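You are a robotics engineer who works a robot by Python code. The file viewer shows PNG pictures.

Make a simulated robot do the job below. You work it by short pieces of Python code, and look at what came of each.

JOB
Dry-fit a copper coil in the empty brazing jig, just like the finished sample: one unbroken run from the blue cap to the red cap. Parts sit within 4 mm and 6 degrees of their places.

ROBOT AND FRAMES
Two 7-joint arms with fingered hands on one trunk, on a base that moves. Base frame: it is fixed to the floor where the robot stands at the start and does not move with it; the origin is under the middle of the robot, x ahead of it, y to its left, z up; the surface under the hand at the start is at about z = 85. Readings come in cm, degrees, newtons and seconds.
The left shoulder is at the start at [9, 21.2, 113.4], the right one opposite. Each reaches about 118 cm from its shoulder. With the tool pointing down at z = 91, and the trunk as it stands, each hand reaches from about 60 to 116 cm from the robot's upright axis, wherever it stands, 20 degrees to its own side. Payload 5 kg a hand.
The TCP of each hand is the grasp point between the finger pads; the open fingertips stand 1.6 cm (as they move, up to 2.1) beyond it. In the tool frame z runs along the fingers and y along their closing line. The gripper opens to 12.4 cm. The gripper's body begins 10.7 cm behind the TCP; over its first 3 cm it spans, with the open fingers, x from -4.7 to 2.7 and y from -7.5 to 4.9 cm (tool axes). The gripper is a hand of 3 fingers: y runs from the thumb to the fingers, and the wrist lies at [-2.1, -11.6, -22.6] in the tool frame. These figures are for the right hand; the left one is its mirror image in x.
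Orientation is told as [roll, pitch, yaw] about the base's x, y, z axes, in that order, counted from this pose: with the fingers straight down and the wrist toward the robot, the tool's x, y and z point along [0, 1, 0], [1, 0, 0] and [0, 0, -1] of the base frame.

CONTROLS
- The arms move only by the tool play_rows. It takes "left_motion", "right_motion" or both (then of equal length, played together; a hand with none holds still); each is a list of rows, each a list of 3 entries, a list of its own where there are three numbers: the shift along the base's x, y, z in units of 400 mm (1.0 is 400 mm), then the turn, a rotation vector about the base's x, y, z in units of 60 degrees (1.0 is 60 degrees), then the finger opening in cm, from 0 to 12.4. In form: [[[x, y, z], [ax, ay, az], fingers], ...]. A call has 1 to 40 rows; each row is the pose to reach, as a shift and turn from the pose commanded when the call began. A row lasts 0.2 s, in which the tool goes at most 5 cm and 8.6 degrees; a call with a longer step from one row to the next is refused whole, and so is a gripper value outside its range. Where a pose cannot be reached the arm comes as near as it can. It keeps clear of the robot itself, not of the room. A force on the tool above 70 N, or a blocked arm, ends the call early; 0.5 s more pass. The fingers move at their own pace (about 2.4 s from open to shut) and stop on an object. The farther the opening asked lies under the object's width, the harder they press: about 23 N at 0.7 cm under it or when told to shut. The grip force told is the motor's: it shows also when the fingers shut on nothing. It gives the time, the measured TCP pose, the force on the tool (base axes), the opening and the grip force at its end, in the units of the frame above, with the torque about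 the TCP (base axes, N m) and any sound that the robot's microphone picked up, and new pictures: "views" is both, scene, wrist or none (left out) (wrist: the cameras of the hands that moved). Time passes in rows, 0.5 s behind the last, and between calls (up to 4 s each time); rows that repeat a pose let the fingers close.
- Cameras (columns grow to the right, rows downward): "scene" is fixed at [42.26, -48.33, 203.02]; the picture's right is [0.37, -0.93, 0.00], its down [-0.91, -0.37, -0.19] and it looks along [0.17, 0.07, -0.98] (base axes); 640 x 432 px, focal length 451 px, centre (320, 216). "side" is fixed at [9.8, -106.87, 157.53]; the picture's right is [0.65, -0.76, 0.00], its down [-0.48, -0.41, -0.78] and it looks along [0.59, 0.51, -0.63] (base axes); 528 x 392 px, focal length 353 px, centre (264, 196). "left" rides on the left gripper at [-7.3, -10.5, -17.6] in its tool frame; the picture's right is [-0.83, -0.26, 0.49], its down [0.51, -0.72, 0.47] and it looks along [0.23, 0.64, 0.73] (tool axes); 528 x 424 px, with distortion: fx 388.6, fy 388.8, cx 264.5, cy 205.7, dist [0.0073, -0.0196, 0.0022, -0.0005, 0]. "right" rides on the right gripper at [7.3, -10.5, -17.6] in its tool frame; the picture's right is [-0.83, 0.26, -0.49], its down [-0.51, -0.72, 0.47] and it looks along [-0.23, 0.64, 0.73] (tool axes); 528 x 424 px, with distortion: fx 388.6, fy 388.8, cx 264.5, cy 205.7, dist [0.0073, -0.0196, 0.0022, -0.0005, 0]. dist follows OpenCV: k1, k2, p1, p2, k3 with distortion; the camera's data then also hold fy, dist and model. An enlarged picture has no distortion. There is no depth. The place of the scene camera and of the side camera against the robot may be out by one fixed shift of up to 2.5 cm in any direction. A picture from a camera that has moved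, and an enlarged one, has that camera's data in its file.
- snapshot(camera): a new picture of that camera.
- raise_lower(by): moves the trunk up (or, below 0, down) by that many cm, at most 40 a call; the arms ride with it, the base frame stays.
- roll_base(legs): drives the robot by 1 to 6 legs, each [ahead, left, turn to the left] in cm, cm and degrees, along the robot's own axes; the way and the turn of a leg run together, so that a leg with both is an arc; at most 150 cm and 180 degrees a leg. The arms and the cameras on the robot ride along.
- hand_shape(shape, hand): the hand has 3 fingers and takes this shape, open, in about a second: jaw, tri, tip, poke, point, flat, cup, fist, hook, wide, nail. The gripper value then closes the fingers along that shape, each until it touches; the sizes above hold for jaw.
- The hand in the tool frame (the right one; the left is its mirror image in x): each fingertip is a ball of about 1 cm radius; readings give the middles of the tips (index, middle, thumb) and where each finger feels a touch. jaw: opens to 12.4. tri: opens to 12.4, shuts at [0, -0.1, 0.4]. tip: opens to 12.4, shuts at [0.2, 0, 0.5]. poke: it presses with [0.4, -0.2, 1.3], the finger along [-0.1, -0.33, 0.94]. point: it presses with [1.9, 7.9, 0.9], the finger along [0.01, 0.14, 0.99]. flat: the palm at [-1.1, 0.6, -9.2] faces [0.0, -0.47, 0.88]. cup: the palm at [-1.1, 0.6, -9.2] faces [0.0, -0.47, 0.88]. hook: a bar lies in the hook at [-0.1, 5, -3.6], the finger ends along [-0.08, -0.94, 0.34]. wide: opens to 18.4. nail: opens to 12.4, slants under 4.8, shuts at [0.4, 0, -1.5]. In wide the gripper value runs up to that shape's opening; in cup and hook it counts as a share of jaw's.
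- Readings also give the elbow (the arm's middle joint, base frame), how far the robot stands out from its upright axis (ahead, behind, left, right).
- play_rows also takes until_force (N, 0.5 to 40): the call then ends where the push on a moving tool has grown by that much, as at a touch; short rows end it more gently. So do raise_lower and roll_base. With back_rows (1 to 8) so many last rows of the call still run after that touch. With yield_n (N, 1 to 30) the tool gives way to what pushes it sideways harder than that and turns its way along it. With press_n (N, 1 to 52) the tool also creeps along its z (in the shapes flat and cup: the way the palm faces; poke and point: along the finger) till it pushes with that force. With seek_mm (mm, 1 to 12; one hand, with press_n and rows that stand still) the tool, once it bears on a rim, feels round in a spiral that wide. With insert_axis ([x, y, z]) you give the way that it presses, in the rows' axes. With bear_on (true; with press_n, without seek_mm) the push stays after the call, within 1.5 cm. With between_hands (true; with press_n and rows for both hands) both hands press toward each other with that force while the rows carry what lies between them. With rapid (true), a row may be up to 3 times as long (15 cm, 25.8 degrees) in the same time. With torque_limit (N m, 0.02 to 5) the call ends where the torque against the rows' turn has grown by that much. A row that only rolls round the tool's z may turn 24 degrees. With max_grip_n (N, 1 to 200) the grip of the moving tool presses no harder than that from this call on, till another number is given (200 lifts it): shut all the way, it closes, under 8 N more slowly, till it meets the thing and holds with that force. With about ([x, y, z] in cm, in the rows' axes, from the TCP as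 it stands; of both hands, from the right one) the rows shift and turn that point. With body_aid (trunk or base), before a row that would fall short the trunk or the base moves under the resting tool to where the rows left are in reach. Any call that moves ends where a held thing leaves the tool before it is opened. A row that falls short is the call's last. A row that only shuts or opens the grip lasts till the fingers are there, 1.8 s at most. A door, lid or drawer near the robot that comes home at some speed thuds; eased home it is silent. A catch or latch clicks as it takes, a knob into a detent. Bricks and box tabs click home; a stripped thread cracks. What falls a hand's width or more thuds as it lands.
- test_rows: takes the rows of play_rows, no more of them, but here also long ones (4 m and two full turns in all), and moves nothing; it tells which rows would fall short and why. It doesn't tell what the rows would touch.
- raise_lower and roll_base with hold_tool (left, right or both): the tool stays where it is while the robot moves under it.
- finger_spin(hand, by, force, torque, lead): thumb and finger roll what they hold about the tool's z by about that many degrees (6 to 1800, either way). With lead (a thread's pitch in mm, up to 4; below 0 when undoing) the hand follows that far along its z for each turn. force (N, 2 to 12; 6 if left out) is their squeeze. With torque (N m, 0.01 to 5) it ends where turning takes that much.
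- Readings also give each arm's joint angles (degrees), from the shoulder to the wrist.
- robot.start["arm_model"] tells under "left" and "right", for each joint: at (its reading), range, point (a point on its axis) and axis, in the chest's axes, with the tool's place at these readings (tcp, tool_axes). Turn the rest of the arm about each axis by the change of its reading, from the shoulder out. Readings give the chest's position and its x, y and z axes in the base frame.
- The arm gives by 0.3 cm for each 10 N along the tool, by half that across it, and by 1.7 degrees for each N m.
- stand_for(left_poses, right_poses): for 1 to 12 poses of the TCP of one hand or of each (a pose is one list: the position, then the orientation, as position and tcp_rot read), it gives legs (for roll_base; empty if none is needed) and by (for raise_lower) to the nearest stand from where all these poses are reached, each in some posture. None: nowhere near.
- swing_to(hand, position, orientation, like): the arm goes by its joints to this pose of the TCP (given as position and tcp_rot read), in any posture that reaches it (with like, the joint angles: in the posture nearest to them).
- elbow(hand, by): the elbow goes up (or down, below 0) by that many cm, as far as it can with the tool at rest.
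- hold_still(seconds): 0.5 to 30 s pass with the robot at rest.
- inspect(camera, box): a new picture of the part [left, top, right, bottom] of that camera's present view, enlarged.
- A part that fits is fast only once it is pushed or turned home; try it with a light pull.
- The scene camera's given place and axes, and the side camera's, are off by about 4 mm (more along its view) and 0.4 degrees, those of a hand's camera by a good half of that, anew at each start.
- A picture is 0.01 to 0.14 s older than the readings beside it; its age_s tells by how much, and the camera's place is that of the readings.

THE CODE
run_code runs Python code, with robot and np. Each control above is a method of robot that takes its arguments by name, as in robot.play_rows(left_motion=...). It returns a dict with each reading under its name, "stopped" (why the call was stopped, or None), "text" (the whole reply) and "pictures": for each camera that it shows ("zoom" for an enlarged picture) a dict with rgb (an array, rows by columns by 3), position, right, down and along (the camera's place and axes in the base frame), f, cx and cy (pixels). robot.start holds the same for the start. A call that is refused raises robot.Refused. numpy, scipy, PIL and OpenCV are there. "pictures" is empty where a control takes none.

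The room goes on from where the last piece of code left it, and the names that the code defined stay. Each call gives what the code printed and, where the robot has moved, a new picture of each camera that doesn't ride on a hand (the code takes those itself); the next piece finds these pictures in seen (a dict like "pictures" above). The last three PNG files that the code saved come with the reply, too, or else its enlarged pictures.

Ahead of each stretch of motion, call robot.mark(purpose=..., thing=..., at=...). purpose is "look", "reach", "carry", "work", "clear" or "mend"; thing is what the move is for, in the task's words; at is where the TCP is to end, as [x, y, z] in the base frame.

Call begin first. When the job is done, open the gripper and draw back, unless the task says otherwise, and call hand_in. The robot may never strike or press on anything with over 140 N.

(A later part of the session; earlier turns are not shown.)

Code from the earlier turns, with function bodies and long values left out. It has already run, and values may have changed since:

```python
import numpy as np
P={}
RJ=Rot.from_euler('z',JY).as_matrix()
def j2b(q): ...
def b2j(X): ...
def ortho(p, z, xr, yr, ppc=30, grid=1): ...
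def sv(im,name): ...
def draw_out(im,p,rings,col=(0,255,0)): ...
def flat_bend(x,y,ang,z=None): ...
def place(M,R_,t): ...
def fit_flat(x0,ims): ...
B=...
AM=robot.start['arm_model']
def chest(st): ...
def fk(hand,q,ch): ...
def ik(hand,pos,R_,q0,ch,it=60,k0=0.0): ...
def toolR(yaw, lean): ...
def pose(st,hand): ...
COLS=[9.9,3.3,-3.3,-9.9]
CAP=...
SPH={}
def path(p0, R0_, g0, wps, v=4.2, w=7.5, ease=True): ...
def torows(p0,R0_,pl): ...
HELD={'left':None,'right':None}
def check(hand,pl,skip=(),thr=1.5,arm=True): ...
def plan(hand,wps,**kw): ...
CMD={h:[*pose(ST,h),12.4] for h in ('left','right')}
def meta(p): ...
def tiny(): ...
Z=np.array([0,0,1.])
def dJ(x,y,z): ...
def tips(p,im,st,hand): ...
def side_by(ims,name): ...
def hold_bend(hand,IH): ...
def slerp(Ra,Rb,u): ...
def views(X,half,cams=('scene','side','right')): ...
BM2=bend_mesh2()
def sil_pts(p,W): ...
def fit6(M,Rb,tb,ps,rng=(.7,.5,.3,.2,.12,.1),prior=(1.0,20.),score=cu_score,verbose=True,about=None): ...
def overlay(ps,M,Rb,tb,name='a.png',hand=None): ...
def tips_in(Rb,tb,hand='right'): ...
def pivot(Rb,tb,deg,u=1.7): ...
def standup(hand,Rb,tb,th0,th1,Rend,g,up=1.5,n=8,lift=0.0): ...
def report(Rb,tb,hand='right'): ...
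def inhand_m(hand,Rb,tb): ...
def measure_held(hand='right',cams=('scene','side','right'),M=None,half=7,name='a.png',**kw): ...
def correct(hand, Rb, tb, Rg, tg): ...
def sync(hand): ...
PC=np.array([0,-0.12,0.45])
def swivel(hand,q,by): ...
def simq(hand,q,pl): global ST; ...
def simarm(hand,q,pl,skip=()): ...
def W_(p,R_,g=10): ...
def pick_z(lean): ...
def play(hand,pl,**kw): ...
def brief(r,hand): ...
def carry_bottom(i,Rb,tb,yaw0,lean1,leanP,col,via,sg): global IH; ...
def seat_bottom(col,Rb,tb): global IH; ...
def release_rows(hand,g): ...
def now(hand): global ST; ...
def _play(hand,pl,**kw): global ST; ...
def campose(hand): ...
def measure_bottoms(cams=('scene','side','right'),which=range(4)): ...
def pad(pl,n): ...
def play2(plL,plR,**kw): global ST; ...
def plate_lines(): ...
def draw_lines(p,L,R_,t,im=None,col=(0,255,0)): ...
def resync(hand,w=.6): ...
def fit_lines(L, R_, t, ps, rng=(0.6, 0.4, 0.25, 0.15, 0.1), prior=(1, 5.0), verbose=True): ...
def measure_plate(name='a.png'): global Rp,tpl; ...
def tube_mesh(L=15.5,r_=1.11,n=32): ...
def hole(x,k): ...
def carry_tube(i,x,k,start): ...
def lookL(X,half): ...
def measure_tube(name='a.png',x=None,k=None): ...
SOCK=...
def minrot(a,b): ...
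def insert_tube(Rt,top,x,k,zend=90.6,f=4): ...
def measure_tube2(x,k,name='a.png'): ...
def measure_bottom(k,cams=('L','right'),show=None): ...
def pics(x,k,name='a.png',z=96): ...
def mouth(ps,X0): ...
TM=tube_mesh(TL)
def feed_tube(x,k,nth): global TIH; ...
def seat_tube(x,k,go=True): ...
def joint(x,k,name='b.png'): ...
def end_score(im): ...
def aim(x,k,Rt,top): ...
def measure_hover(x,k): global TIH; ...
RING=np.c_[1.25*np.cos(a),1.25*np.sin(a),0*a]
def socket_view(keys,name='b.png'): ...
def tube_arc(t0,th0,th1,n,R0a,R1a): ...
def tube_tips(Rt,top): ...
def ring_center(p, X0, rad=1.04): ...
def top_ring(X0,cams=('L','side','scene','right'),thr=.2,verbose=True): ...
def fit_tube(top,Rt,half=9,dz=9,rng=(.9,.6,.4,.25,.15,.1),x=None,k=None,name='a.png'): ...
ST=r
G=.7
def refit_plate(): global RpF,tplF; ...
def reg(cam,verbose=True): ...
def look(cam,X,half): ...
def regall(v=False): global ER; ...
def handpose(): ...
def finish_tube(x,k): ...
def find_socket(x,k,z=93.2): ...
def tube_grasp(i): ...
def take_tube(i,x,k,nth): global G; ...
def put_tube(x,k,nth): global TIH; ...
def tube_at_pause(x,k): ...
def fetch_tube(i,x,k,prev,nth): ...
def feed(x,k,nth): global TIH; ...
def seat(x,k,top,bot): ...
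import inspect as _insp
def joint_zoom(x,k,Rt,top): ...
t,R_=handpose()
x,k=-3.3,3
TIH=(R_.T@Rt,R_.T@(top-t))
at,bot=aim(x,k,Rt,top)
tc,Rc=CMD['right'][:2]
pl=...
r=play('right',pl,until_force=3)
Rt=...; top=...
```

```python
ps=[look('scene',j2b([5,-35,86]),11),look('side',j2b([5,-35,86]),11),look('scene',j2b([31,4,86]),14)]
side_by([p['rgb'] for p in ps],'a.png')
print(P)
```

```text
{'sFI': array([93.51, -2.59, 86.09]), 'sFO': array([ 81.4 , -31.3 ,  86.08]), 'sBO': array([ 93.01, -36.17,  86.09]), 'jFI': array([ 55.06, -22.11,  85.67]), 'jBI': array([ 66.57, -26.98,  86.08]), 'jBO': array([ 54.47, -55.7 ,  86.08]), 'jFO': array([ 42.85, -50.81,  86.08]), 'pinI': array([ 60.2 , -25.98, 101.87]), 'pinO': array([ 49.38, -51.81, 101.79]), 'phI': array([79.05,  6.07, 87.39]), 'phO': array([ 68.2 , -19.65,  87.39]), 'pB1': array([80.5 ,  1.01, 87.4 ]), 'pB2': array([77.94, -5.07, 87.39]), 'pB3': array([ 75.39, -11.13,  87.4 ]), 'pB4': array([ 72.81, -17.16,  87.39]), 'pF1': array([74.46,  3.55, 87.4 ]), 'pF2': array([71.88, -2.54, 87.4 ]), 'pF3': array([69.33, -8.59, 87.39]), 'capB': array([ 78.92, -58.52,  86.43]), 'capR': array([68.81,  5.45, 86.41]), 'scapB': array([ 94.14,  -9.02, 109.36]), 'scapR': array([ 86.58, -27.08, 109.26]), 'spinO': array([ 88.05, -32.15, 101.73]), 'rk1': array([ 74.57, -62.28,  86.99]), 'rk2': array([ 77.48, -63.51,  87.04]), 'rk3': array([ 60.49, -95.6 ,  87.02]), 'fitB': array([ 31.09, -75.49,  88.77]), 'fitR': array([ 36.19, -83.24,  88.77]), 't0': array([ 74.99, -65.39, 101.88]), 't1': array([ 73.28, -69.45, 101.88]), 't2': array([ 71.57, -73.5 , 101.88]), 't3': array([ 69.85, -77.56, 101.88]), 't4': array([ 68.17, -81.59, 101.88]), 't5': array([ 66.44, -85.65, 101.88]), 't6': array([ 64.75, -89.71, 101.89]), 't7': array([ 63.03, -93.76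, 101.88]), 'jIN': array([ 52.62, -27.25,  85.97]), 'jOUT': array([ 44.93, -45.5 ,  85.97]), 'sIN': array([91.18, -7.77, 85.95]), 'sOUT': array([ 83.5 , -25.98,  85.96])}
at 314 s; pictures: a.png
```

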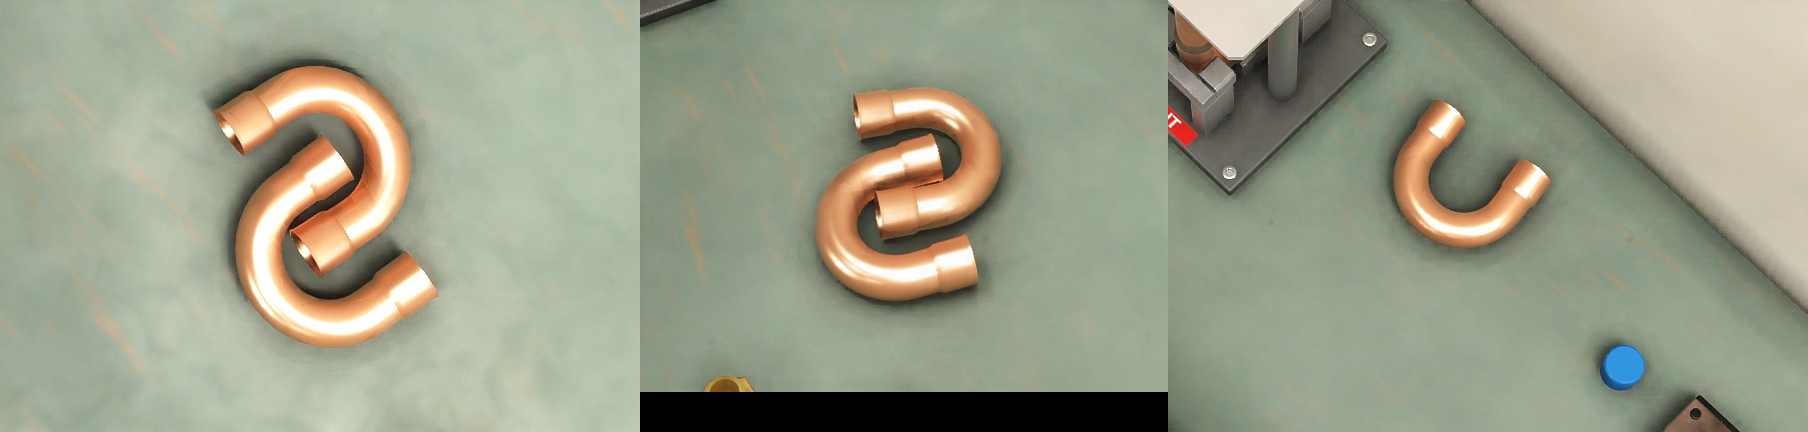

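```python
ch=chest(ST); rg=np.array(AM['right']['range'])
_,_,pts,axs=fk('right',ST['right_joint angles'],ch); print(b2j(pts)); print('upper',np.linalg.norm(pts[3]-pts[1]),'fore',np.linalg.norm(pts[5]-pts[3]), 'j7 axis in tool',pose(ST,'right')[1].T@axs[6])
_,_,pts,axs=fk('left',ST['left_joint angles'],ch); print(b2j(pts))
def sols(hand,p,R_,n=40,ch=ch,seed=0):
    rs=np.random.RandomState(seed); out=[]
    for i in range(n):
        q0=rg[:,0]+(rg[:,1]-rg[:,0])*(.1+.8*rs.rand(7)); q,err,m,pts=ik(hand,p,R_,q0,ch,40,.05); q,err,m,pts=ik(hand,p,R_,q,ch,15,0)
        if err<.3 and not any(np.abs(q-o[1]).max()<25 for o in out): out.append((m,q,b2j(pts[3]),b2j(pts[5])))
    return sorted(out,key=lambda o:-o[0])
for hand in ('right','left'):
  for nm,(yaw,lean) in {'robot side cam up':(-90 if hand=='right' else 90,-80 if hand=='right' else 80),'robot side cam down':(90 if hand=='right' else -90,80 if hand=='right' else -80),'wall side cam up':(90 if hand=='right' else -90,-80 if hand=='right' else 80)}.items():
    for c in ((-3.3,0),(3.3,6.6),(3.3,-6.6)):
        R_=toolR(yaw,lean); s=sols(hand,j2b([*c,108]),R_,16)
        print(hand,nm,c,'z',np.round(R_[:,2]@RJ,1),[(round(m),np.round(q).astype(int).tolist(),np.round(e).astype(int).tolist()) for m,q,e,w in s[:2]])
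```

```text
[[-56.04   3.74 113.06]
 [-52.77  -3.97 113.07]
 [-49.19 -17.83 114.06]
 [-37.61 -49.26 117.66]
 [-28.46 -38.56 121.42]
 [-15.31 -12.16 127.13]
 [-11.96 -12.09 122.76]]
upper 47.98019906082459 fore 44.3040134602212 j7 axis in tool [-0.   0.6  0.8]
[[-66.03  27.29 113.06]
 [-69.31  35.01 113.06]
 [-59.12  45.07 114.05]
 [-33.11  66.14 117.79]
 [-20.22  62.31 123.42]
 [  3.06  47.76 135.6 ]
 [  3.33  44.47 131.2 ]]
right robot side cam up (-3.3, 0) z [ 1.   0.  -0.2] []
right robot side cam up (3.3, 6.6) z [ 1.   0.  -0.2] [(7, [55, -3, -10, 137, -69, -91, 104], [-35, 7, 70]), (7, [54, -10, -7, 137, 109, 85, -78], [-38, 12, 70])]
right robot side cam up (3.3, -6.6) z [ 1.   0.  -0.2] []
right robot side cam down (-3.3, 0) z [ 1.  -0.  -0.2] []
right robot side cam down (3.3, 6.6) z [ 1.  -0.  -0.2] []
right robot side cam down (3.3, -6.6) z [ 1.  -0.  -0.2] [(2, [165, -10, 119, 142, -50, -112, 134], [-21, 15, 143]), (2, [72, 120, -51, 142, -38, -21, 56], [-47, -48, 131])]
right wall side cam up (-3.3, 0) z [-1.   0.  -0.2] [(8, [-11, 137, 4, 85, 21, 107, 129], [-15, -23, 135]), (1, [115, 70, -82, 85, -11, 104, 171], [-17, -36, 110])]
right wall side cam up (3.3, 6.6) z [-1.   0.  -0.2] [(5, [-22, 141, 16, 72, 25, 110, 135], [-11, -18, 131]), (2, [120, 58, -88, 72, -10, 105, 170], [-12, -29, 111])]
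right wall side cam up (3.3, -6.6) z [-1.   0.  -0.2] []
left robot side cam up (-3.3, 0) z [ 1.  -0.  -0.2] []
left robot side cam up (3.3, 6.6) z [ 1.  -0.  -0.2] [(2, [151, -19, -110, 101, 49, -113, -147], [-25, 33, 132])]
left robot side cam up (3.3, -6.6) z [ 1.  -0.  -0.2] []
left robot side cam down (-3.3, 0) z [ 1.   0.  -0.2] [(21, [121, 7, -87, 123, 12, -57, -4], [-26, 56, 111]), (17, [82, -6, -59, 123, 14, -68, -53], [-33, 42, 83])]
left robot side cam down (3.3, 6.6) z [ 1.   0.  -0.2] [(26, [130, 14, -94, 118, 10, -43, 5], [-29, 61, 118]), (26, [106, 11, -72, 118, 20, -50, -29], [-30, 58, 99])]
left robot side cam down (3.3, -6.6) z [ 1.   0.  -0.2] [(21, [122, -2, -87, 110, 12, -52, -5], [-23, 49, 112]), (11, [86, -12, -61, 110, 12, -61, -52], [-30, 37, 86])]
left wall side cam up (-3.3, 0) z [-1.  -0.  -0.2] []
left wall side cam up (3.3, 6.6) z [-1.  -0.  -0.2] []
left wall side cam up (3.3, -6.6) z [-1.  -0.  -0.2] []
at 314 s; pictures: none, as the robot has not moved
```

```python
def show(nm,hand,p,R_,n=14):
    s=sols(hand,p,R_,n); print(nm,[(round(m),np.round(q).astype(int).tolist(),np.round(e).astype(int).tolist()) for m,q,e,w in s[:3]])
for yaw,lean in ((90,-35),(90,-45),(-90,-35),(-90,-45),(90,35),(-90,35)):
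    for c in ((-3.3,0),(3.3,6.6),(3.3,-6.6)):
        show(f'place {yaw} {lean} {c}','right',j2b([*c,109]),toolR(yaw,lean))
for i,yl in ((1,((98,50),(-82,-50))),(7,((80,50),(-100,-50))),(5,((-103,50),(77,-50)))):
    for yaw,lean in yl: show(f'pick b{i} {yaw} {lean}','right',j2b([*B[i][:2],86.4]),toolR(yaw,lean))
```

```text
place 90 -35 (-3.3, 0) [(10, [13, 137, -2, 98, 4, 79, 112], [-26, -28, 144]), (9, [102, 71, -45, 98, -45, 99, 163], [-19, -38, 109]), (9, [-3, 110, 39, 98, 155, -85, -38], [-23, -39, 126])]
place 90 -35 (3.3, 6.6) [(10, [110, 61, -54, 86, -49, 100, 162], [-13, -31, 109]), (8, [-20, 119, 55, 86, 156, -85, -38], [-17, -33, 126]), (7, [0, 140, 10, 86, 6, 80, 116], [-19, -23, 142])]
place 90 -35 (3.3, -6.6) [(11, [7, 136, -3, 84, 4, 89, 107], [-22, -27, 142]), (8, [-7, 112, 40, 84, 156, -94, -46], [-22, -38, 126]), (7, [106, 70, -48, 84, -47, 108, 155], [-18, -37, 109])]
place 90 -45 (-3.3, 0) [(10, [8, 137, 0, 94, 8, 87, 115], [-23, -26, 143]), (6, [103, 70, -50, 94, -39, 101, 166], [-19, -37, 109]), (4, [-12, 111, 45, 94, 160, -90, -35], [-21, -38, 125])]
place 90 -45 (3.3, 6.6) [(8, [112, 60, -59, 82, -42, 102, 164], [-13, -30, 109]), (7, [-5, 140, 11, 82, 10, 88, 119], [-17, -21, 140]), (5, [-28, 120, 62, 82, 159, -91, -34], [-15, -31, 124])]
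place 90 -45 (3.3, -6.6) [(9, [1, 138, -2, 79, 9, 97, 110], [-20, -25, 140]), (4, [-16, 113, 47, 79, 160, -100, -42], [-20, -37, 125]), (4, [109, 69, -55, 79, -40, 111, 158], [-17, -36, 110])]
place -90 -35 (-3.3, 0) [(7, [14, 136, 30, 137, -90, 99, 10], [-26, -27, 146]), (3, [81, -20, 9, 137, -87, -111, 43], [-27, 25, 85]), (2, [9, 131, 37, 137, 88, -105, -170], [-24, -29, 142])]
place -90 -35 (3.3, 6.6) [(5, [3, 142, 37, 125, -90, 99, 8], [-21, -21, 145]), (1, [81, -22, 8, 125, 95, 110, -125], [-27, 26, 85]), (1, [81, -18, 5, 125, -83, -114, 56], [-26, 23, 85])]
place -90 -35 (3.3, -6.6) [(12, [19, 130, 20, 132, -99, 96, -1], [-28, -33, 142]), (7, [85, -16, 21, 132, -77, -105, 42], [-22, 22, 87])]
place -90 -45 (-3.3, 0) [(2, [12, 137, 30, 142, -97, 101, 21], [-26, -27, 145]), (2, [75, -16, 4, 142, -80, -111, 52], [-27, 21, 81]), (2, [10, 134, 33, 142, 82, -104, -160], [-24, -28, 143])]
place -90 -45 (3.3, 6.6) [(6, [1, 141, 38, 130, 82, -102, -162], [-20, -21, 144]), (5, [76, -17, 2, 130, -78, -110, 64], [-27, 22, 81]), (5, [2, 142, 37, 130, -98, 100, 19], [-21, -20, 145])]
place -90 -45 (3.3, -6.6) [(8, [18, 128, 20, 136, -109, 98, 9], [-27, -33, 141]), (4, [77, -6, 14, 136, -66, -111, 54], [-22, 13, 81]), (0, [17, 127, 21, 136, 71, -100, -172], [-27, -34, 141])]
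place 90 35 (-3.3, 0) [(9, [31, 82, 32, 135, -87, 69, 146], [-32, -47, 108]), (9, [57, 125, -17, 135, -58, 25, 128], [-44, -43, 139]), (9, [11, 84, 51, 135, 94, -66, -34], [-33, -48, 110])]
place 90 35 (3.3, 6.6) [(17, [24, 107, 23, 127, -83, 42, 149], [-30, -44, 127]), (17, [-40, 98, 95, 127, 90, -58, -30], [-26, -44, 116]), (17, [26, 108, 21, 127, 98, -41, -31], [-30, -43, 128])]
place 90 35 (3.3, -6.6) [(20, [30, 78, 35, 124, -85, 73, 133], [-32, -46, 105]), (20, [72, 108, -26, 124, -65, 43, 123], [-40, -48, 126]), (20, [12, 81, 49, 124, 98, -68, -48], [-34, -48, 108])]
place -90 35 (-3.3, 0) [(1, [2, 145, 23, 100, 132, -114, 128], [-20, -18, 145])]
place -90 35 (3.3, 6.6) []
place -90 35 (3.3, -6.6) [(1, [107, -16, 45, 91, -126, -114, 9], [-15, 24, 102]), (1, [0, 145, 17, 91, 126, -114, 117], [-19, -19, 144]), (0, [159, -23, 122, 91, 8, 85, -125], [-24, 25, 138])]
pick b1 98 50 [(56, [74, 55, -29, 88, -100, 47, 97], [-18, -31, 93]), (56, [85, 62, -49, 88, 88, -38, -81], [-18, -34, 100]), (47, [122, 67, -100, 88, -70, 20, 93], [-16, -35, 112])]
pick b1 -82 -50 [(29, [68, 6, 2, 93, -41, -86, 106], [-23, 3, 76]), (11, [103, 49, -77, 93, 18, -99, 161], [-10, -23, 102]), (11, [72, -12, 22, 93, 123, 71, -88], [-27, 16, 78])]
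pick b7 80 50 [(32, [12, 38, 61, 112, -97, 76, 83], [-51, -38, 79]), (32, [15, 37, 61, 112, 81, -79, -97], [-50, -37, 78]), (26, [124, 121, -103, 112, -53, 27, 67], [-56, -52, 112])]
pick b7 -100 -50 [(15, [145, -1, 126, 129, 5, -38, -55], [-10, 12, 128]), (15, [32, 20, 40, 129, -20, -93, 97], [-44, -20, 69]), (15, [12, 132, -34, 129, 34, -67, -139], [-25, -33, 140])]
pick b5 -103 50 [(21, [118, 7, 95, 65, 36, 94, -143], [-6, 6, 108]), (9, [-25, 138, -6, 65, -51, 102, -90], [-11, -22, 128]), (8, [-25, 139, -9, 65, 132, -100, 88], [-10, -20, 129])]
pick b5 77 -50 [(3, [-37, 124, -4, 42, 15, 112, 93], [-13, -31, 118]), (1, [-57, 108, 65, 42, -27, 114, 113], [-19, -38, 111]), (1, [-39, 130, -20, 42, -150, -114, -94], [-11, -27, 119])]
at 314 s; pictures: none, as the robot has not moved
```

```python
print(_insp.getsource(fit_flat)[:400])
ps=[look('scene',j2b([5.5,-35,86]),9),look('side',j2b([5.5,-35,86]),9)]
for i in (5,7):
    Rb,tb=flat_bend(*B[i]); R2,t2=fit6(BM2,Rb,tb,ps,rng=(.25,.15,.1),prior=(.3,3.)); print(i,b2j(t2),np.degrees(np.arctan2(*(R2[:,0]@RJ)[[1,0]])))
ims=[]
for p in ps:
    im=p['rgb'].copy()
    for i in (5,7): draw_out(im,p,place(BM2,*flat_bend(*B[i])))
    ims.append(im)
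side_by(ims,'a.png')
def top_grasp(i,yaw_off,lean,u=-1.0):
    Rb,tb=flat_bend(*B[i]); R_=toolR(B[i][2]+yaw_off,lean); pin=tb+Rb@[u,0,0]; p=pin-R_@PC; print(' z eq %.2f  z nail %.2f'%(p[2],pick_z(lean))); p[2]=max(p[2],pick_z(lean)); return p,R_
gp,Rg=top_grasp(7,90,50)
t,R_,_=CMD['right']; HELD['right']=None; CAP['T-3.3_3']=((-3.3,-9.9,92),(-3.3,-9.9,105.6),1.15)
rel=[(t,R_,2.6),(t+.3*Z,R_,2.9),(t+1.5*Z,R_,2.9)]
pre=gp-Rg[:,2]*4+2*Z
pl=path(*rel[-1],[(t+dJ(0,0,5),R_,3.2),(j2b([-1,-24,108]),slerp(R_,Rg,.45),7),(pre,Rg,10.5)])
check('right',pl,thr=2.0); q1=simarm('right',ST['right_joint angles'],pl); print(robot.test_rows(right_motion=torows(t,R_,rel+pl))['text'])
```

```text
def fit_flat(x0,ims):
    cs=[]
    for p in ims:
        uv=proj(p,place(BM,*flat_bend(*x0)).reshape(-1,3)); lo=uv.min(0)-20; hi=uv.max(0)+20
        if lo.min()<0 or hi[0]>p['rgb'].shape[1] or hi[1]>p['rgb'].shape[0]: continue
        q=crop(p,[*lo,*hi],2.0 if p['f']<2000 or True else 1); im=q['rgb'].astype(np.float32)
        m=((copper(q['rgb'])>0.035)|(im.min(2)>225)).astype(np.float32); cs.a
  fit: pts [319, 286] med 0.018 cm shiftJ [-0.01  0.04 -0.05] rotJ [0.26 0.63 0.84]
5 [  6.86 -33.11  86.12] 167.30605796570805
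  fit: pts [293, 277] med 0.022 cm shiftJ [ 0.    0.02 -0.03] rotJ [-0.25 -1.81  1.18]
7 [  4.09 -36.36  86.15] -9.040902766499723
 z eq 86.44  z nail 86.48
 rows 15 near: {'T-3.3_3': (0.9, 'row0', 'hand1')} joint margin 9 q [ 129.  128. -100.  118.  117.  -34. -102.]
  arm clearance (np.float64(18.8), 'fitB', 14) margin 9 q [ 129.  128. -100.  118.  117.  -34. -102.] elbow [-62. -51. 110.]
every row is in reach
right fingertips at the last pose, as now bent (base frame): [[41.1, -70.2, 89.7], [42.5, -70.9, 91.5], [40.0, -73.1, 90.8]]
at 314 s; pictures: scene, side, a.png
```

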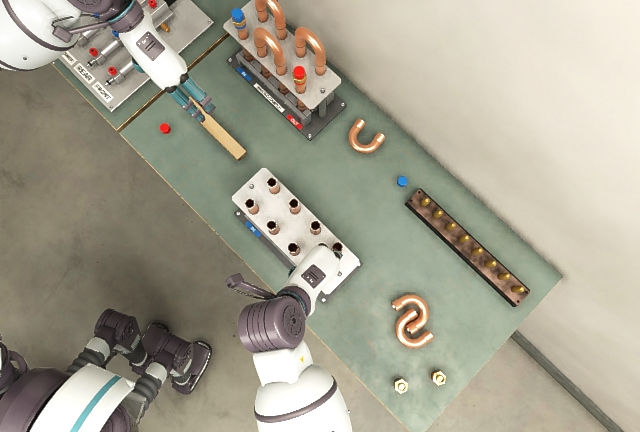

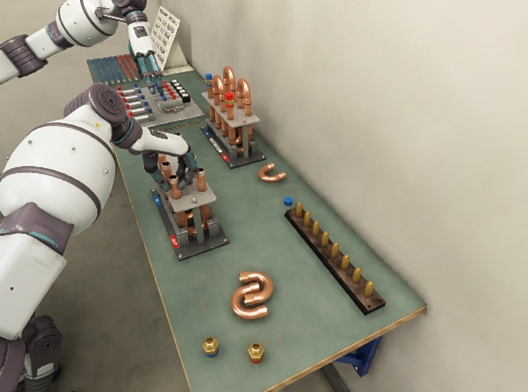

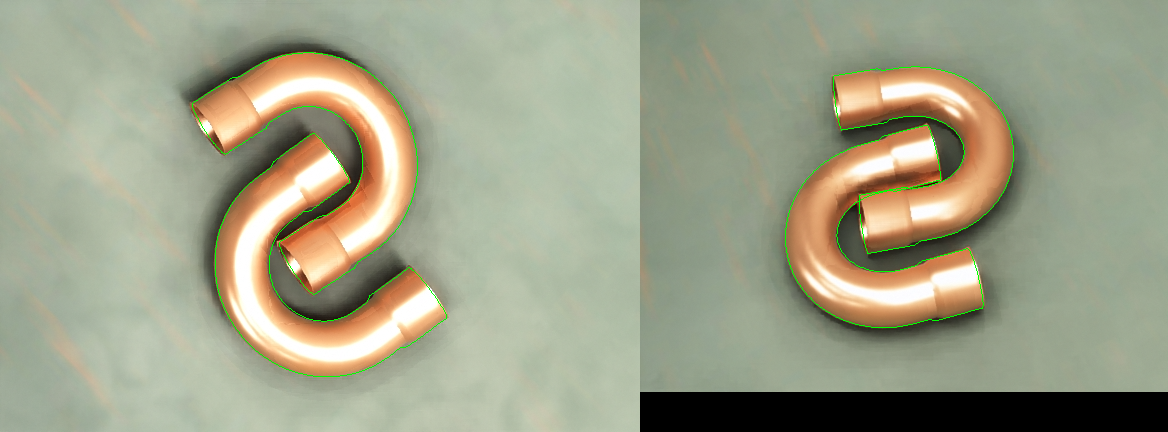

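```python
B[7]=np.array([4.09,-36.37,-9.6]); B[5]=np.array([6.86,-33.13,166.9])
gp,Rg=top_grasp(7,90,50); pre=gp-Rg[:,2]*3+2.2*Z
pl=path(*rel[-1],[(t+dJ(0,0,5),R_,3.2),(j2b([-1,-24,107]),slerp(R_,Rg,.5),7),(pre,Rg,11.5)])
robot.mark(purpose='reach',thing='first top return bend',at=gp.tolist())
r=play('right',rel+pl)
ST=robot.hand_shape(shape='tip',hand='right'); CMD['right'][2]=12.4; print(ST['right_fingertips'],ST['right_finger_gap'])
regall(); ps=[p for c,p in views(j2b([4,-35,87]),9)]
ims=[]
for p in ps:
    im=p['rgb'].copy()
    for i in (5,7): draw_out(im,p,place(BM2,*flat_bend(*B[i])))
    tips(p,im,ST,'right'); ims.append(im)
side_by(ims,'a.png')
```

```text
z eq 86.44  z nail 86.48
 t=319.2 posJ=[  0.62 -35.56  90.5 ] F=[-0.01  0.54 -0.1 ] T=[ 0.02 -0.04 -0.04] gap=8.79 grip=0.1 q=[131, 127, -100, 117, 118, -34, -104] elbow=[-61. -51. 109.] back=29.0
   errJ [ 0.1   0.09 -0.1 ] rot [-0.13 -0.18 -0.01]
[[0.13, 7.03, 0.32], [-1.25, -0.37, -5.51], [-0.01, -7.24, 0.25]] 12.38
at 320 s; pictures: scene, side, a.png
```

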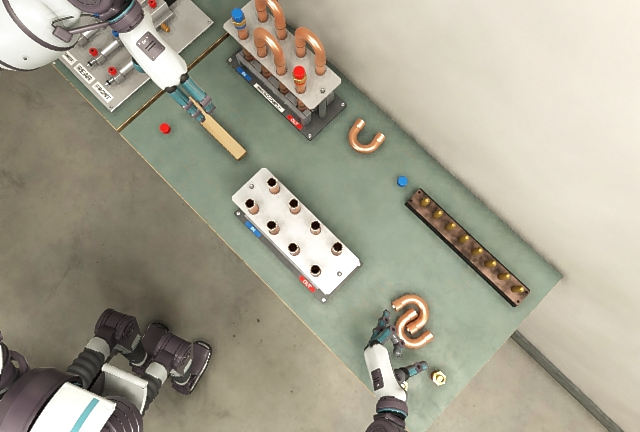

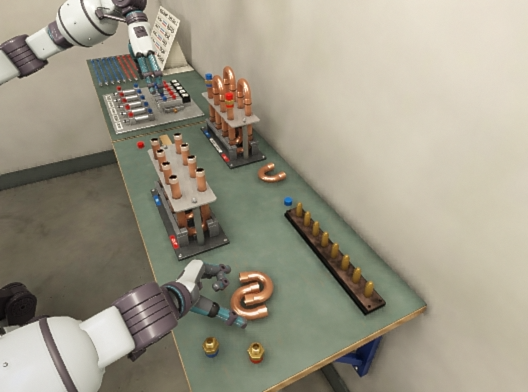

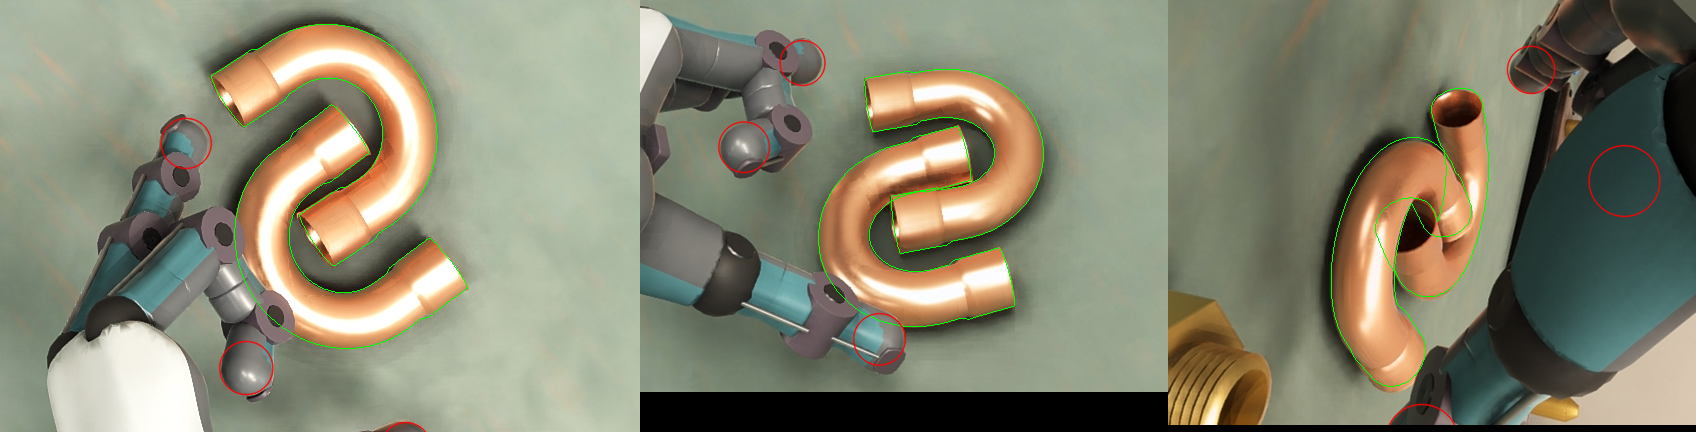

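```python
TOP={}
def all_tops(keys=None):
    for x in (-3.3,3.3):
        for k in range(4):
            if keys and (x,k) not in keys: continue
            X_=top_ring(TOP.get((x,k),j2b([x,COLS[k],106.6])),cams=('L','side','scene'),thr=.1)
            if X_ is not None: TOP[(x,k)]=X_
all_tops(); refit_plate()
p=look('scene',j2b([0,0,106.6]),13); im=p['rgb'].copy()
sv(ortho(p,106.6,(-7,7),(-13,13),40),'b.png') if 'sv' in globals() else None
Rb,tb=flat_bend(*B[7]); V5=place(BM2,*flat_bend(*B[5])).reshape(-1,3)
for u in (-.7,-1.0,-1.3,-1.6,-2):
    v=np.sqrt(5.35**2-u*u)
    print(u,[round(float(np.linalg.norm(V5-(tb+Rb@[u,v+dv,0]),axis=1).min()-.95),2) for dv in (0,.3,.6)])
tiny()
```

```text
ring [ -3.32   9.95 106.67] [0.01 0.04 0.04] ['L 0.45', 'side 0.45', 'scene 0.45']
  ring [ -3.26   3.31 106.66] [0.02 0.03 0.02] ['L 0.45', 'side 0.45', 'scene 0.45']
  ring [ -3.42  -3.28 106.66] [0.05 0.05 0.02] ['L 0.45', 'side 0.45', 'scene 0.45']
  ring [ -3.31  -9.76 106.63] [0. 0.] ['side 0.45', 'scene 0.45']
  ring [  3.22   9.97 106.65] [0.01 0.03 0.03] ['L 0.45', 'side 0.45', 'scene 0.45']
  ring [  3.3    3.35 106.67] [0.02 0.03 0.03] ['L 0.45', 'side 0.45', 'scene 0.45']
  ring [  3.2   -3.29 106.67] [0.02 0.02 0.03] ['L 0.45', 'side 0.45', 'scene 0.45']
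  ring [  3.33  -9.84 106.66] [0.03 0.04 0.03] ['L 0.45', 'side 0.45', 'scene 0.45']
  plate fit pts [209, 142] med 0.013 cJ [ -0.06   0.1  100.92] rotJ [ 0.03 -0.41  0.09]
-0.7 [-0.32, -0.61, -0.82]
-1.0 [-0.16, -0.39, -0.52]
-1.3 [0.08, -0.11, -0.22]
-1.6 [0.36, 0.19, 0.09]
-2 [0.76, 0.62, 0.51]
at 320 s; pictures: b.png
```

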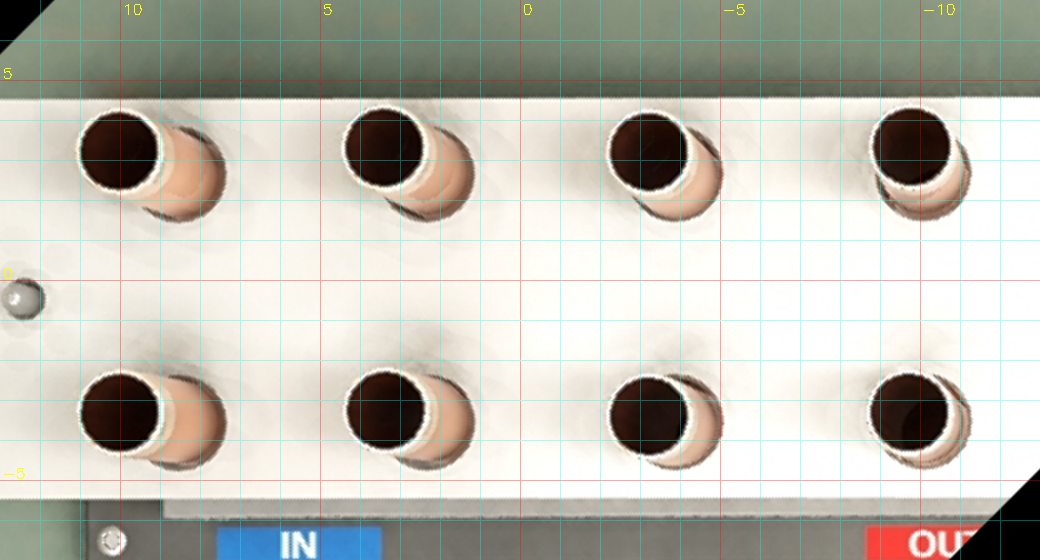

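```python
t,R_=handpose(); print('hand err',(t-CMD['right'][0])@RJ); CMD['right'][0]=CMD['right'][0]+(t-CMD['right'][0])*.6
gp,Rg=top_grasp(7,90,50,u=-.95); ub=flat_bend(*B[7])[0][:,0]*[1,1,0]
pl=[(gp-ub*1.9+3.2*Z,Rg,11.2),(gp-ub*1.6+2.3*Z,Rg,10.2),(gp-ub*1.3+1.3*Z,Rg,9.5),(gp-ub*1.1+.5*Z,Rg,9.3),(gp-ub*.8+.1*Z,Rg,9.3),(gp-ub*.35+.03*Z,Rg,9.3),(gp+.03*Z,Rg,9.3)]
check('right',pl,thr=1.5,skip=('b7',))
r=play('right',pl,until_force=5)
regall(); ps=[p for c,p in views(j2b([4,-35,87]),8)]
ims=[]
for p in ps:
    im=p['rgb'].copy()
    for i in (5,7): draw_out(im,p,place(BM2,*flat_bend(*B[i])))
    tips(p,im,ST,'right'); ims.append(im)
side_by(ims,'a.png'); print(tips_in(*flat_bend(*B[7])))
```

```text
hand err [0.08 0.01 0.02]
 z eq 86.44  z nail 86.48
 rows 7 near: {'table': (0.1, 'row5', 'hand0'), 'b5': (-0.2, 'row6', 'hand0')} joint margin 20 q [ 132.  124. -106.  113.  119.  -31. -108.]
 t=322.7 posJ=[  2.73 -36.08  86.49] F=[-0.88  0.28 -0.4 ] T=[ 0.02 -0.    0.02] gap=9.31 grip=0.1 q=[133, 124, -107, 113, 118, -32, -107] elbow=[-58. -51. 108.] back=29.0
   ['right_touch: [[-0.4, 6.11, 1.27], -, -]']
   errJ [-0.1  -0.05 -0.02] rot [-0.12 -0.08 -0.21]
[array([-1.03,  5.67, -0.  ]), array([-1.1 , -5.65,  0.05])]
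at 323 s; pictures: scene, side, a.png
```

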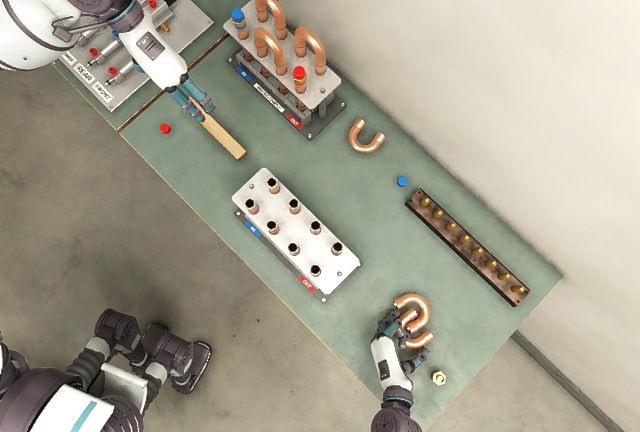

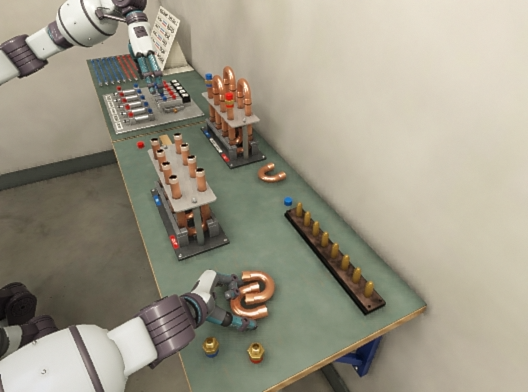

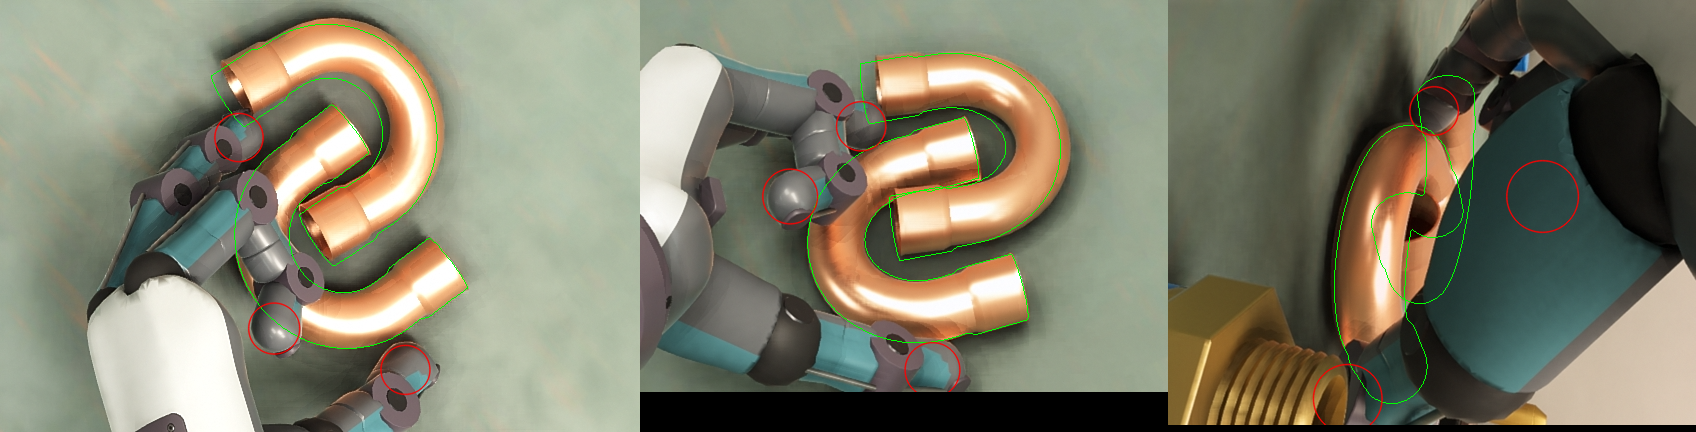

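```python
G=7.6; gp2=gp+ub*.08+.03*Z
r=play('right',[(gp2,Rg,G)]*3,max_grip_n=6)
print(tips_in(*flat_bend(*B[7])))
assert 8.0<r['right_finger_gap']<9.0 and r['right_grip_force']>3
IH=inhand_m('right',*flat_bend(*B[7])); hold_bend('right',IH); SPH.pop('b7')
robot.mark(purpose='carry',thing='first top return bend onto tubes B1 and B2',at=j2b([3.3,6.6,109]).tolist())
r=play('right',[(gp2+dz*Z-ub*du,Rg,G) for dz,du in ((.25,.1),(.8,.2),(1.7,.25),(2.8,.25),(3.6,.25),(4,.25))])
regall(); Rb,tb=measure_held(); report(Rb,tb)
```

```text
t=324.6 posJ=[  2.7  -36.07  86.5 ] F=[-1.09 -0.25  0.4 ] T=[ 0.05 -0.01  0.04] gap=8.06 grip=5.9 q=[133, 124, -107, 114, 118, -32, -107] elbow=[-58. -51. 108.] back=29.0
   ['right_touch: [[-0.14, 4.28, 0.69], -, [-0.07, -4.19, 0.53]]']
   errJ [-0.21 -0.02 -0.01] rot [-0.12 -0.08 -0.21]
[array([-1.06,  5.04,  0.09]), array([-1.09, -4.92,  0.15])]
 t=326.3 posJ=[  2.71 -36.05  90.36] F=[ 0.8   0.67 -1.4 ] T=[0.01 0.   0.  ] gap=8.03 grip=6.1 q=[131, 125, -101, 115, 118, -34, -104] elbow=[-58. -51. 109.] back=29.0
   ['right_touch: [[-0.1, 4.17, 0.6], -, [-0.07, -4.16, 0.43]]']
   errJ [ 0.04 -0.04 -0.15] rot [-0.21 -0.06 -0.21]
  fit: pts [228, 206, 92] med 0.025 cm shiftJ [-0.12  0.22 -0.14] rotJ [-0.03 -2.06 -1.18]
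tips in bend frame [array([-0.99,  4.82,  0.23]), array([-0.8 , -5.14,  0.34])] uJ [ 0.98 -0.19  0.06] vJ [0.19 0.98 0.  ] cJ [  3.97 -36.12  89.9 ] lowest 88.59
at 326 s; pictures: scene, side, a.png
```

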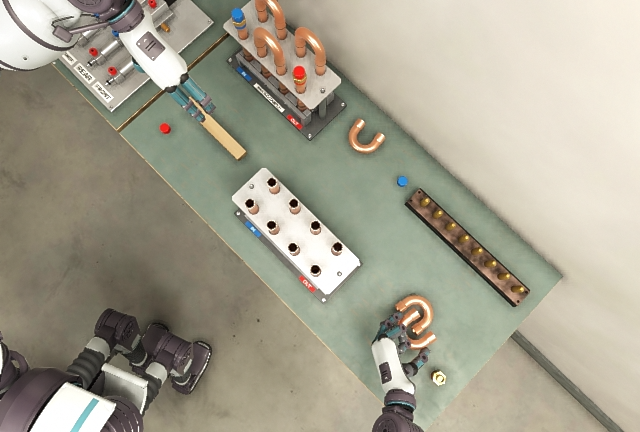

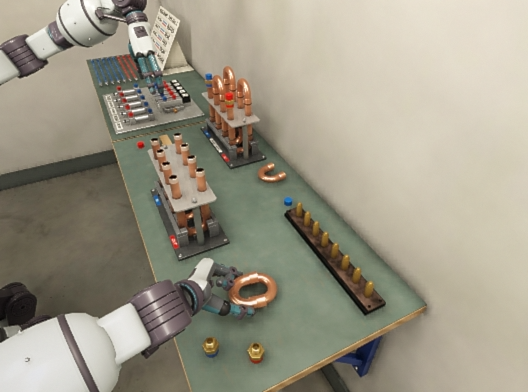

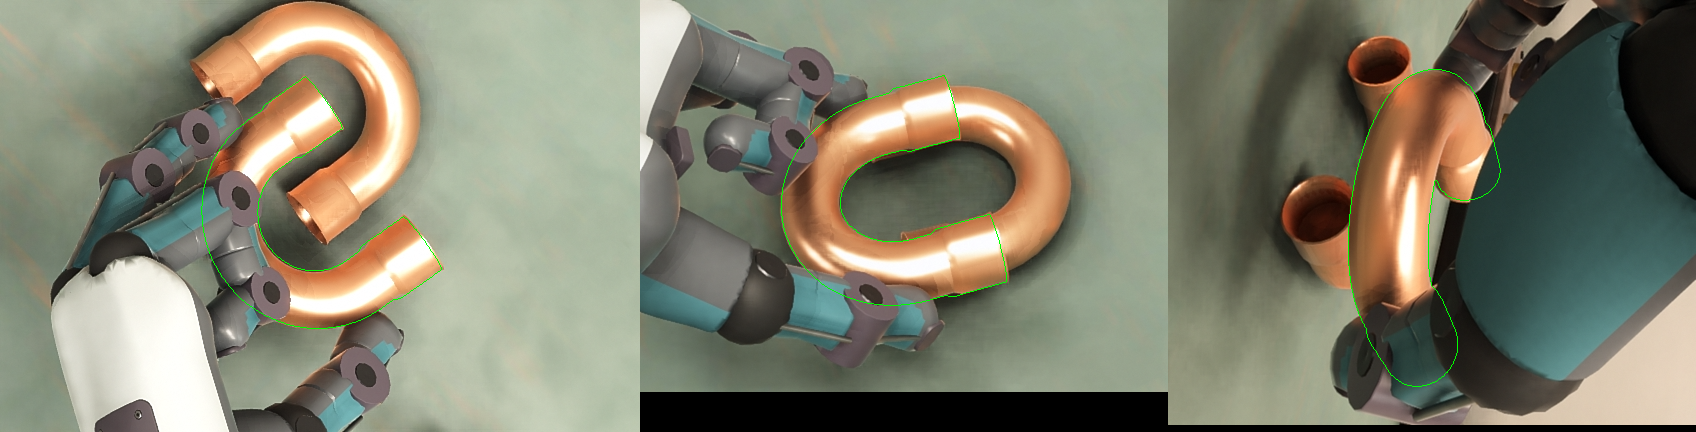

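```python
IH=inhand_m('right',Rb,tb); hold_bend('right',IH)
def top_goal(a,b,zm,sgn=1):
    # bend pose over tube tops a (left) and b (right), mouths at height zm
    A,B_=TOP[a],TOP[b]; v=(A-B_)*[1,1,0]; v=sgn*v/np.linalg.norm(v); u=-Z; c=(A+B_)/2; c[2]=zm+2.9
    return np.c_[u,v,np.cross(u,v)],c
Rg_,tg_=top_goal((3.3,0),(3.3,1),108.0); ph,Rh=correct('right',Rb,tb,Rg_,tg_); print(b2j(ph),Rh[:,2]@RJ)
t,R_,_=CMD['right']
wps=[(j2b([8,-34,98]),slerp(R_,Rh,.2),G),(j2b([11,-22,110]),slerp(R_,Rh,.55),G),(j2b([9.5,-3,113.5]),slerp(R_,Rh,.9),G),(ph+dJ(.8,-1,1),Rh,G),(ph,Rh,G)]
pl=plan('right',wps,v=2.8,w=5)
check('right',pl,thr=2.0); q1=simarm('right',ST['right_joint angles'],pl); print(robot.test_rows(right_motion=torows(t,R_,pl))['text'])
q=ST['right_joint angles']
for k,(p,Rq,g) in enumerate(pl):
    q,err,m,pts=ik('right',p,Rq,q,chest(ST),8,.02)
    if k%2: print(k,np.round(q),round(err,2),np.round(b2j(pts[3])))
```

```text
[  3.95   6.54 112.16] [-0.69  0.   -0.72]
 rows 23 near: {'T3.3_0': (0.9, 'row22', 'held'), 'T3.3_1': (0.9, 'row22', 'held')} joint margin 5 q [ 119.   60.  -64.   80.  141. -102.  -17.]
  arm clearance (np.float64(6.4), 'T3.3_3', 22) margin 5 q [ 119.   60.  -64.   80.  141. -102.  -17.] elbow [-12. -30. 112.]
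every row is in reach
right fingertips at the last pose, as now bent (base frame): [[62.5, -29.7, 111.8], [66.2, -37.0, 116.3], [58.8, -39.0, 111.7]]
1 [127. 120. -94. 111. 118. -41. -96.] 0.0 [-55. -52. 112.]
3 [123. 112. -84. 104. 119. -54. -87.] 0.0 [-49. -52. 114.]
5 [120. 105. -76.  99. 118. -67. -78.] 0.0 [-42. -51. 114.]
7 [120.  97. -69.  93. 118. -80. -69.] 0.0 [-36. -49. 114.]
9 [121.  88. -64.  86. 118. -92. -60.] 0.0 [-29. -46. 114.]
11 [ 122.   80.  -62.   80.  120. -101.  -52.] 0.0 [-24. -42. 114.]
13 [ 123.   74.  -63.   77.  123. -105.  -44.] 0.0 [-20. -39. 114.]
15 [ 124.   68.  -64.   74.  128. -108.  -36.] 0.0 [-17. -36. 114.]
17 [ 123.   63.  -65.   72.  133. -110.  -29.] 0.0 [-14. -32. 114.]
19 [ 122.   61.  -65.   74.  138. -107.  -22.] 0.0 [-13. -31. 113.]
21 [ 119.   60.  -65.   79.  141. -103.  -17.] 0.0 [-12. -30. 112.]
at 326 s; pictures: scene, side
```

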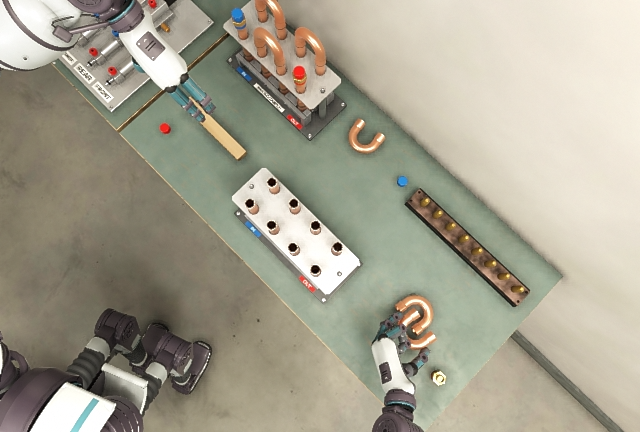

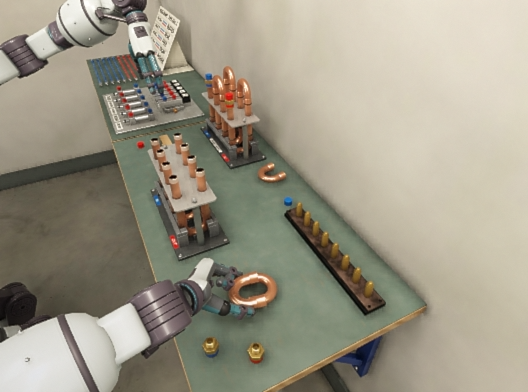

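```python
mid=(j2b([10,-6,113]),slerp(R_,Rh,.85),G)
pl=plan('right',wps[:2]+[mid],v=2.8,w=5)
r=play('right',pl)
regall(); Rb,tb=measure_held(cams=('scene','side','right','left')); report(Rb,tb)
```

```text
t=330.4 posJ=[  9.89  -5.9  112.78] F=[-0.08  0.18  0.4 ] T=[ 0.01  0.01 -0.01] gap=8.02 grip=5.9 q=[126, 65, -69, 72, 132, -109, -34] elbow=[-15. -34. 115.] back=29.0
   ['right_touch: [[-0.11, 4.19, 0.62], -, [-0.13, -4.23, 0.53]]']
   errJ [-0.11  0.1  -0.22] rot [-0.21 -0.12  0.02]
  fit: pts [222, 0, 104, 115] med 0.021 cm shiftJ [ 0.19 -0.14 -0.24] rotJ [-0.08 -1.15  0.69]
tips in bend frame [array([-1.13,  4.9 ,  0.15]), array([-1.09, -5.01,  0.18])] uJ [ 0.26 -0.02 -0.96] vJ [ 0.    1.   -0.02] cJ [  9.85  -5.9  111.22] lowest 108.04
at 330 s; pictures: scene, side
```

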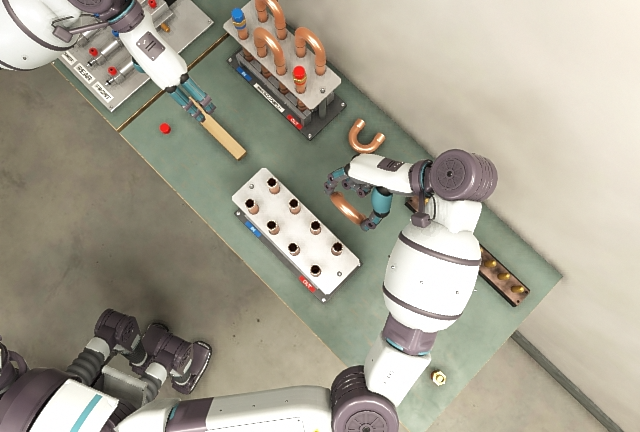

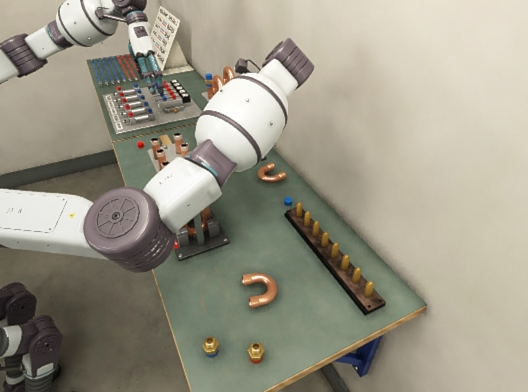

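```python
IH=inhand_m('right',Rb,tb); hold_bend('right',IH)
Rg_,tg_=top_goal((3.3,0),(3.3,1),107.7); ph,Rh=correct('right',Rb,tb,Rg_,tg_)
t,R_,_=CMD['right']
pl=plan('right',[(ph+dJ(1.2,-1.5,1.6),Rh,G),(ph+.3*Z,Rh,G)],v=2.6,w=4)+[(ph,Rh,G)]
check('right',pl,thr=1.0); simarm('right',ST['right_joint angles'],pl); assert 'every row is in reach' in robot.test_rows(right_motion=torows(t,R_,pl))['text']
r=play('right',pl)
def meas_top(a,b,cams=('scene','right','left'),name='a.png'):
    global IH
    regall(); t,R_=handpose(); Rn,tn=R_@IH[0],t+R_@IH[1]
    ps=[p for c,p in views(tn-1.0*Z,6,cams)]
    Rb,tb=fit6(BM2,Rn,tn,ps,rng=(.4,.3,.2,.12,.1),prior=(.5,5.)); IH=(R_.T@Rb,R_.T@(tb-t)); ims=[]
    for p in ps:
        im=p['rgb'].copy(); draw_out(im,p,place(BM2,Rb,tb))
        for key in (a,b): draw_lines(p,[RING*1.11/np.linalg.norm(RING[0])],RJ,TOP[key],im,(0,255,255))
        ims.append(im)
    side_by(ims,name); s=np.sign(Rb[:,1]@RJ[:,1])
    for key,v in ((a,3.3*s),(b,-3.3*s)): print('  mouth',b2j(tb+Rb@[2.9,v,0]),'tube',b2j(TOP[key]))
    print('  u',Rb[:,0]@RJ,'tips',[Rb.T@(t+R_@np.array(ST['right_fingertips'][k])-tb) for k in (0,2)]); return Rb,tb
Rb,tb=meas_top((3.3,0),(3.3,1))
```

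```text
rows 9 near: {'T3.3_0': (0.7, 'row8', 'held'), 'T3.3_1': (0.7, 'row8', 'held')} joint margin 6 q [ 119.   60.  -66.   80.  142. -102.  -17.]
  arm clearance (np.float64(6.7), 'T3.3_3', 8) margin 6 q [ 119.   60.  -66.   80.  142. -102.  -17.] elbow [-12. -30. 112.]
 t=332.5 posJ=[  3.94   6.67 112.05] F=[-0.44 -0.51 -0.9 ] T=[-0.02  0.02  0.01] gap=7.88 grip=6.0 q=[124, 61, -72, 80, 144, -100, -18] elbow=[-13. -30. 114.] back=29.1
   ['right_touch: [[-0.08, 4.2, 0.52], -, [-0.13, -4.21, 0.48]]']
   errJ [ 0.07  0.14 -0.22] rot [-0.18 -0.03  0.14]
  fit: pts [201, 123, 85] med 0.021 cm shiftJ [-0.   -0.07  0.15] rotJ [-2.16  0.85  0.37]
  mouth [  3.29   9.84 107.83] tube [  3.22   9.97 106.65]
  mouth [  3.41   3.25 108.06] tube [  3.3    3.35 106.67]
  u [-0.02 -0.04 -1.  ] tips [array([-1.18,  4.93,  0.17]), array([-0.76, -4.97,  0.13])]
at 332 s; pictures: scene, side, a.png
```

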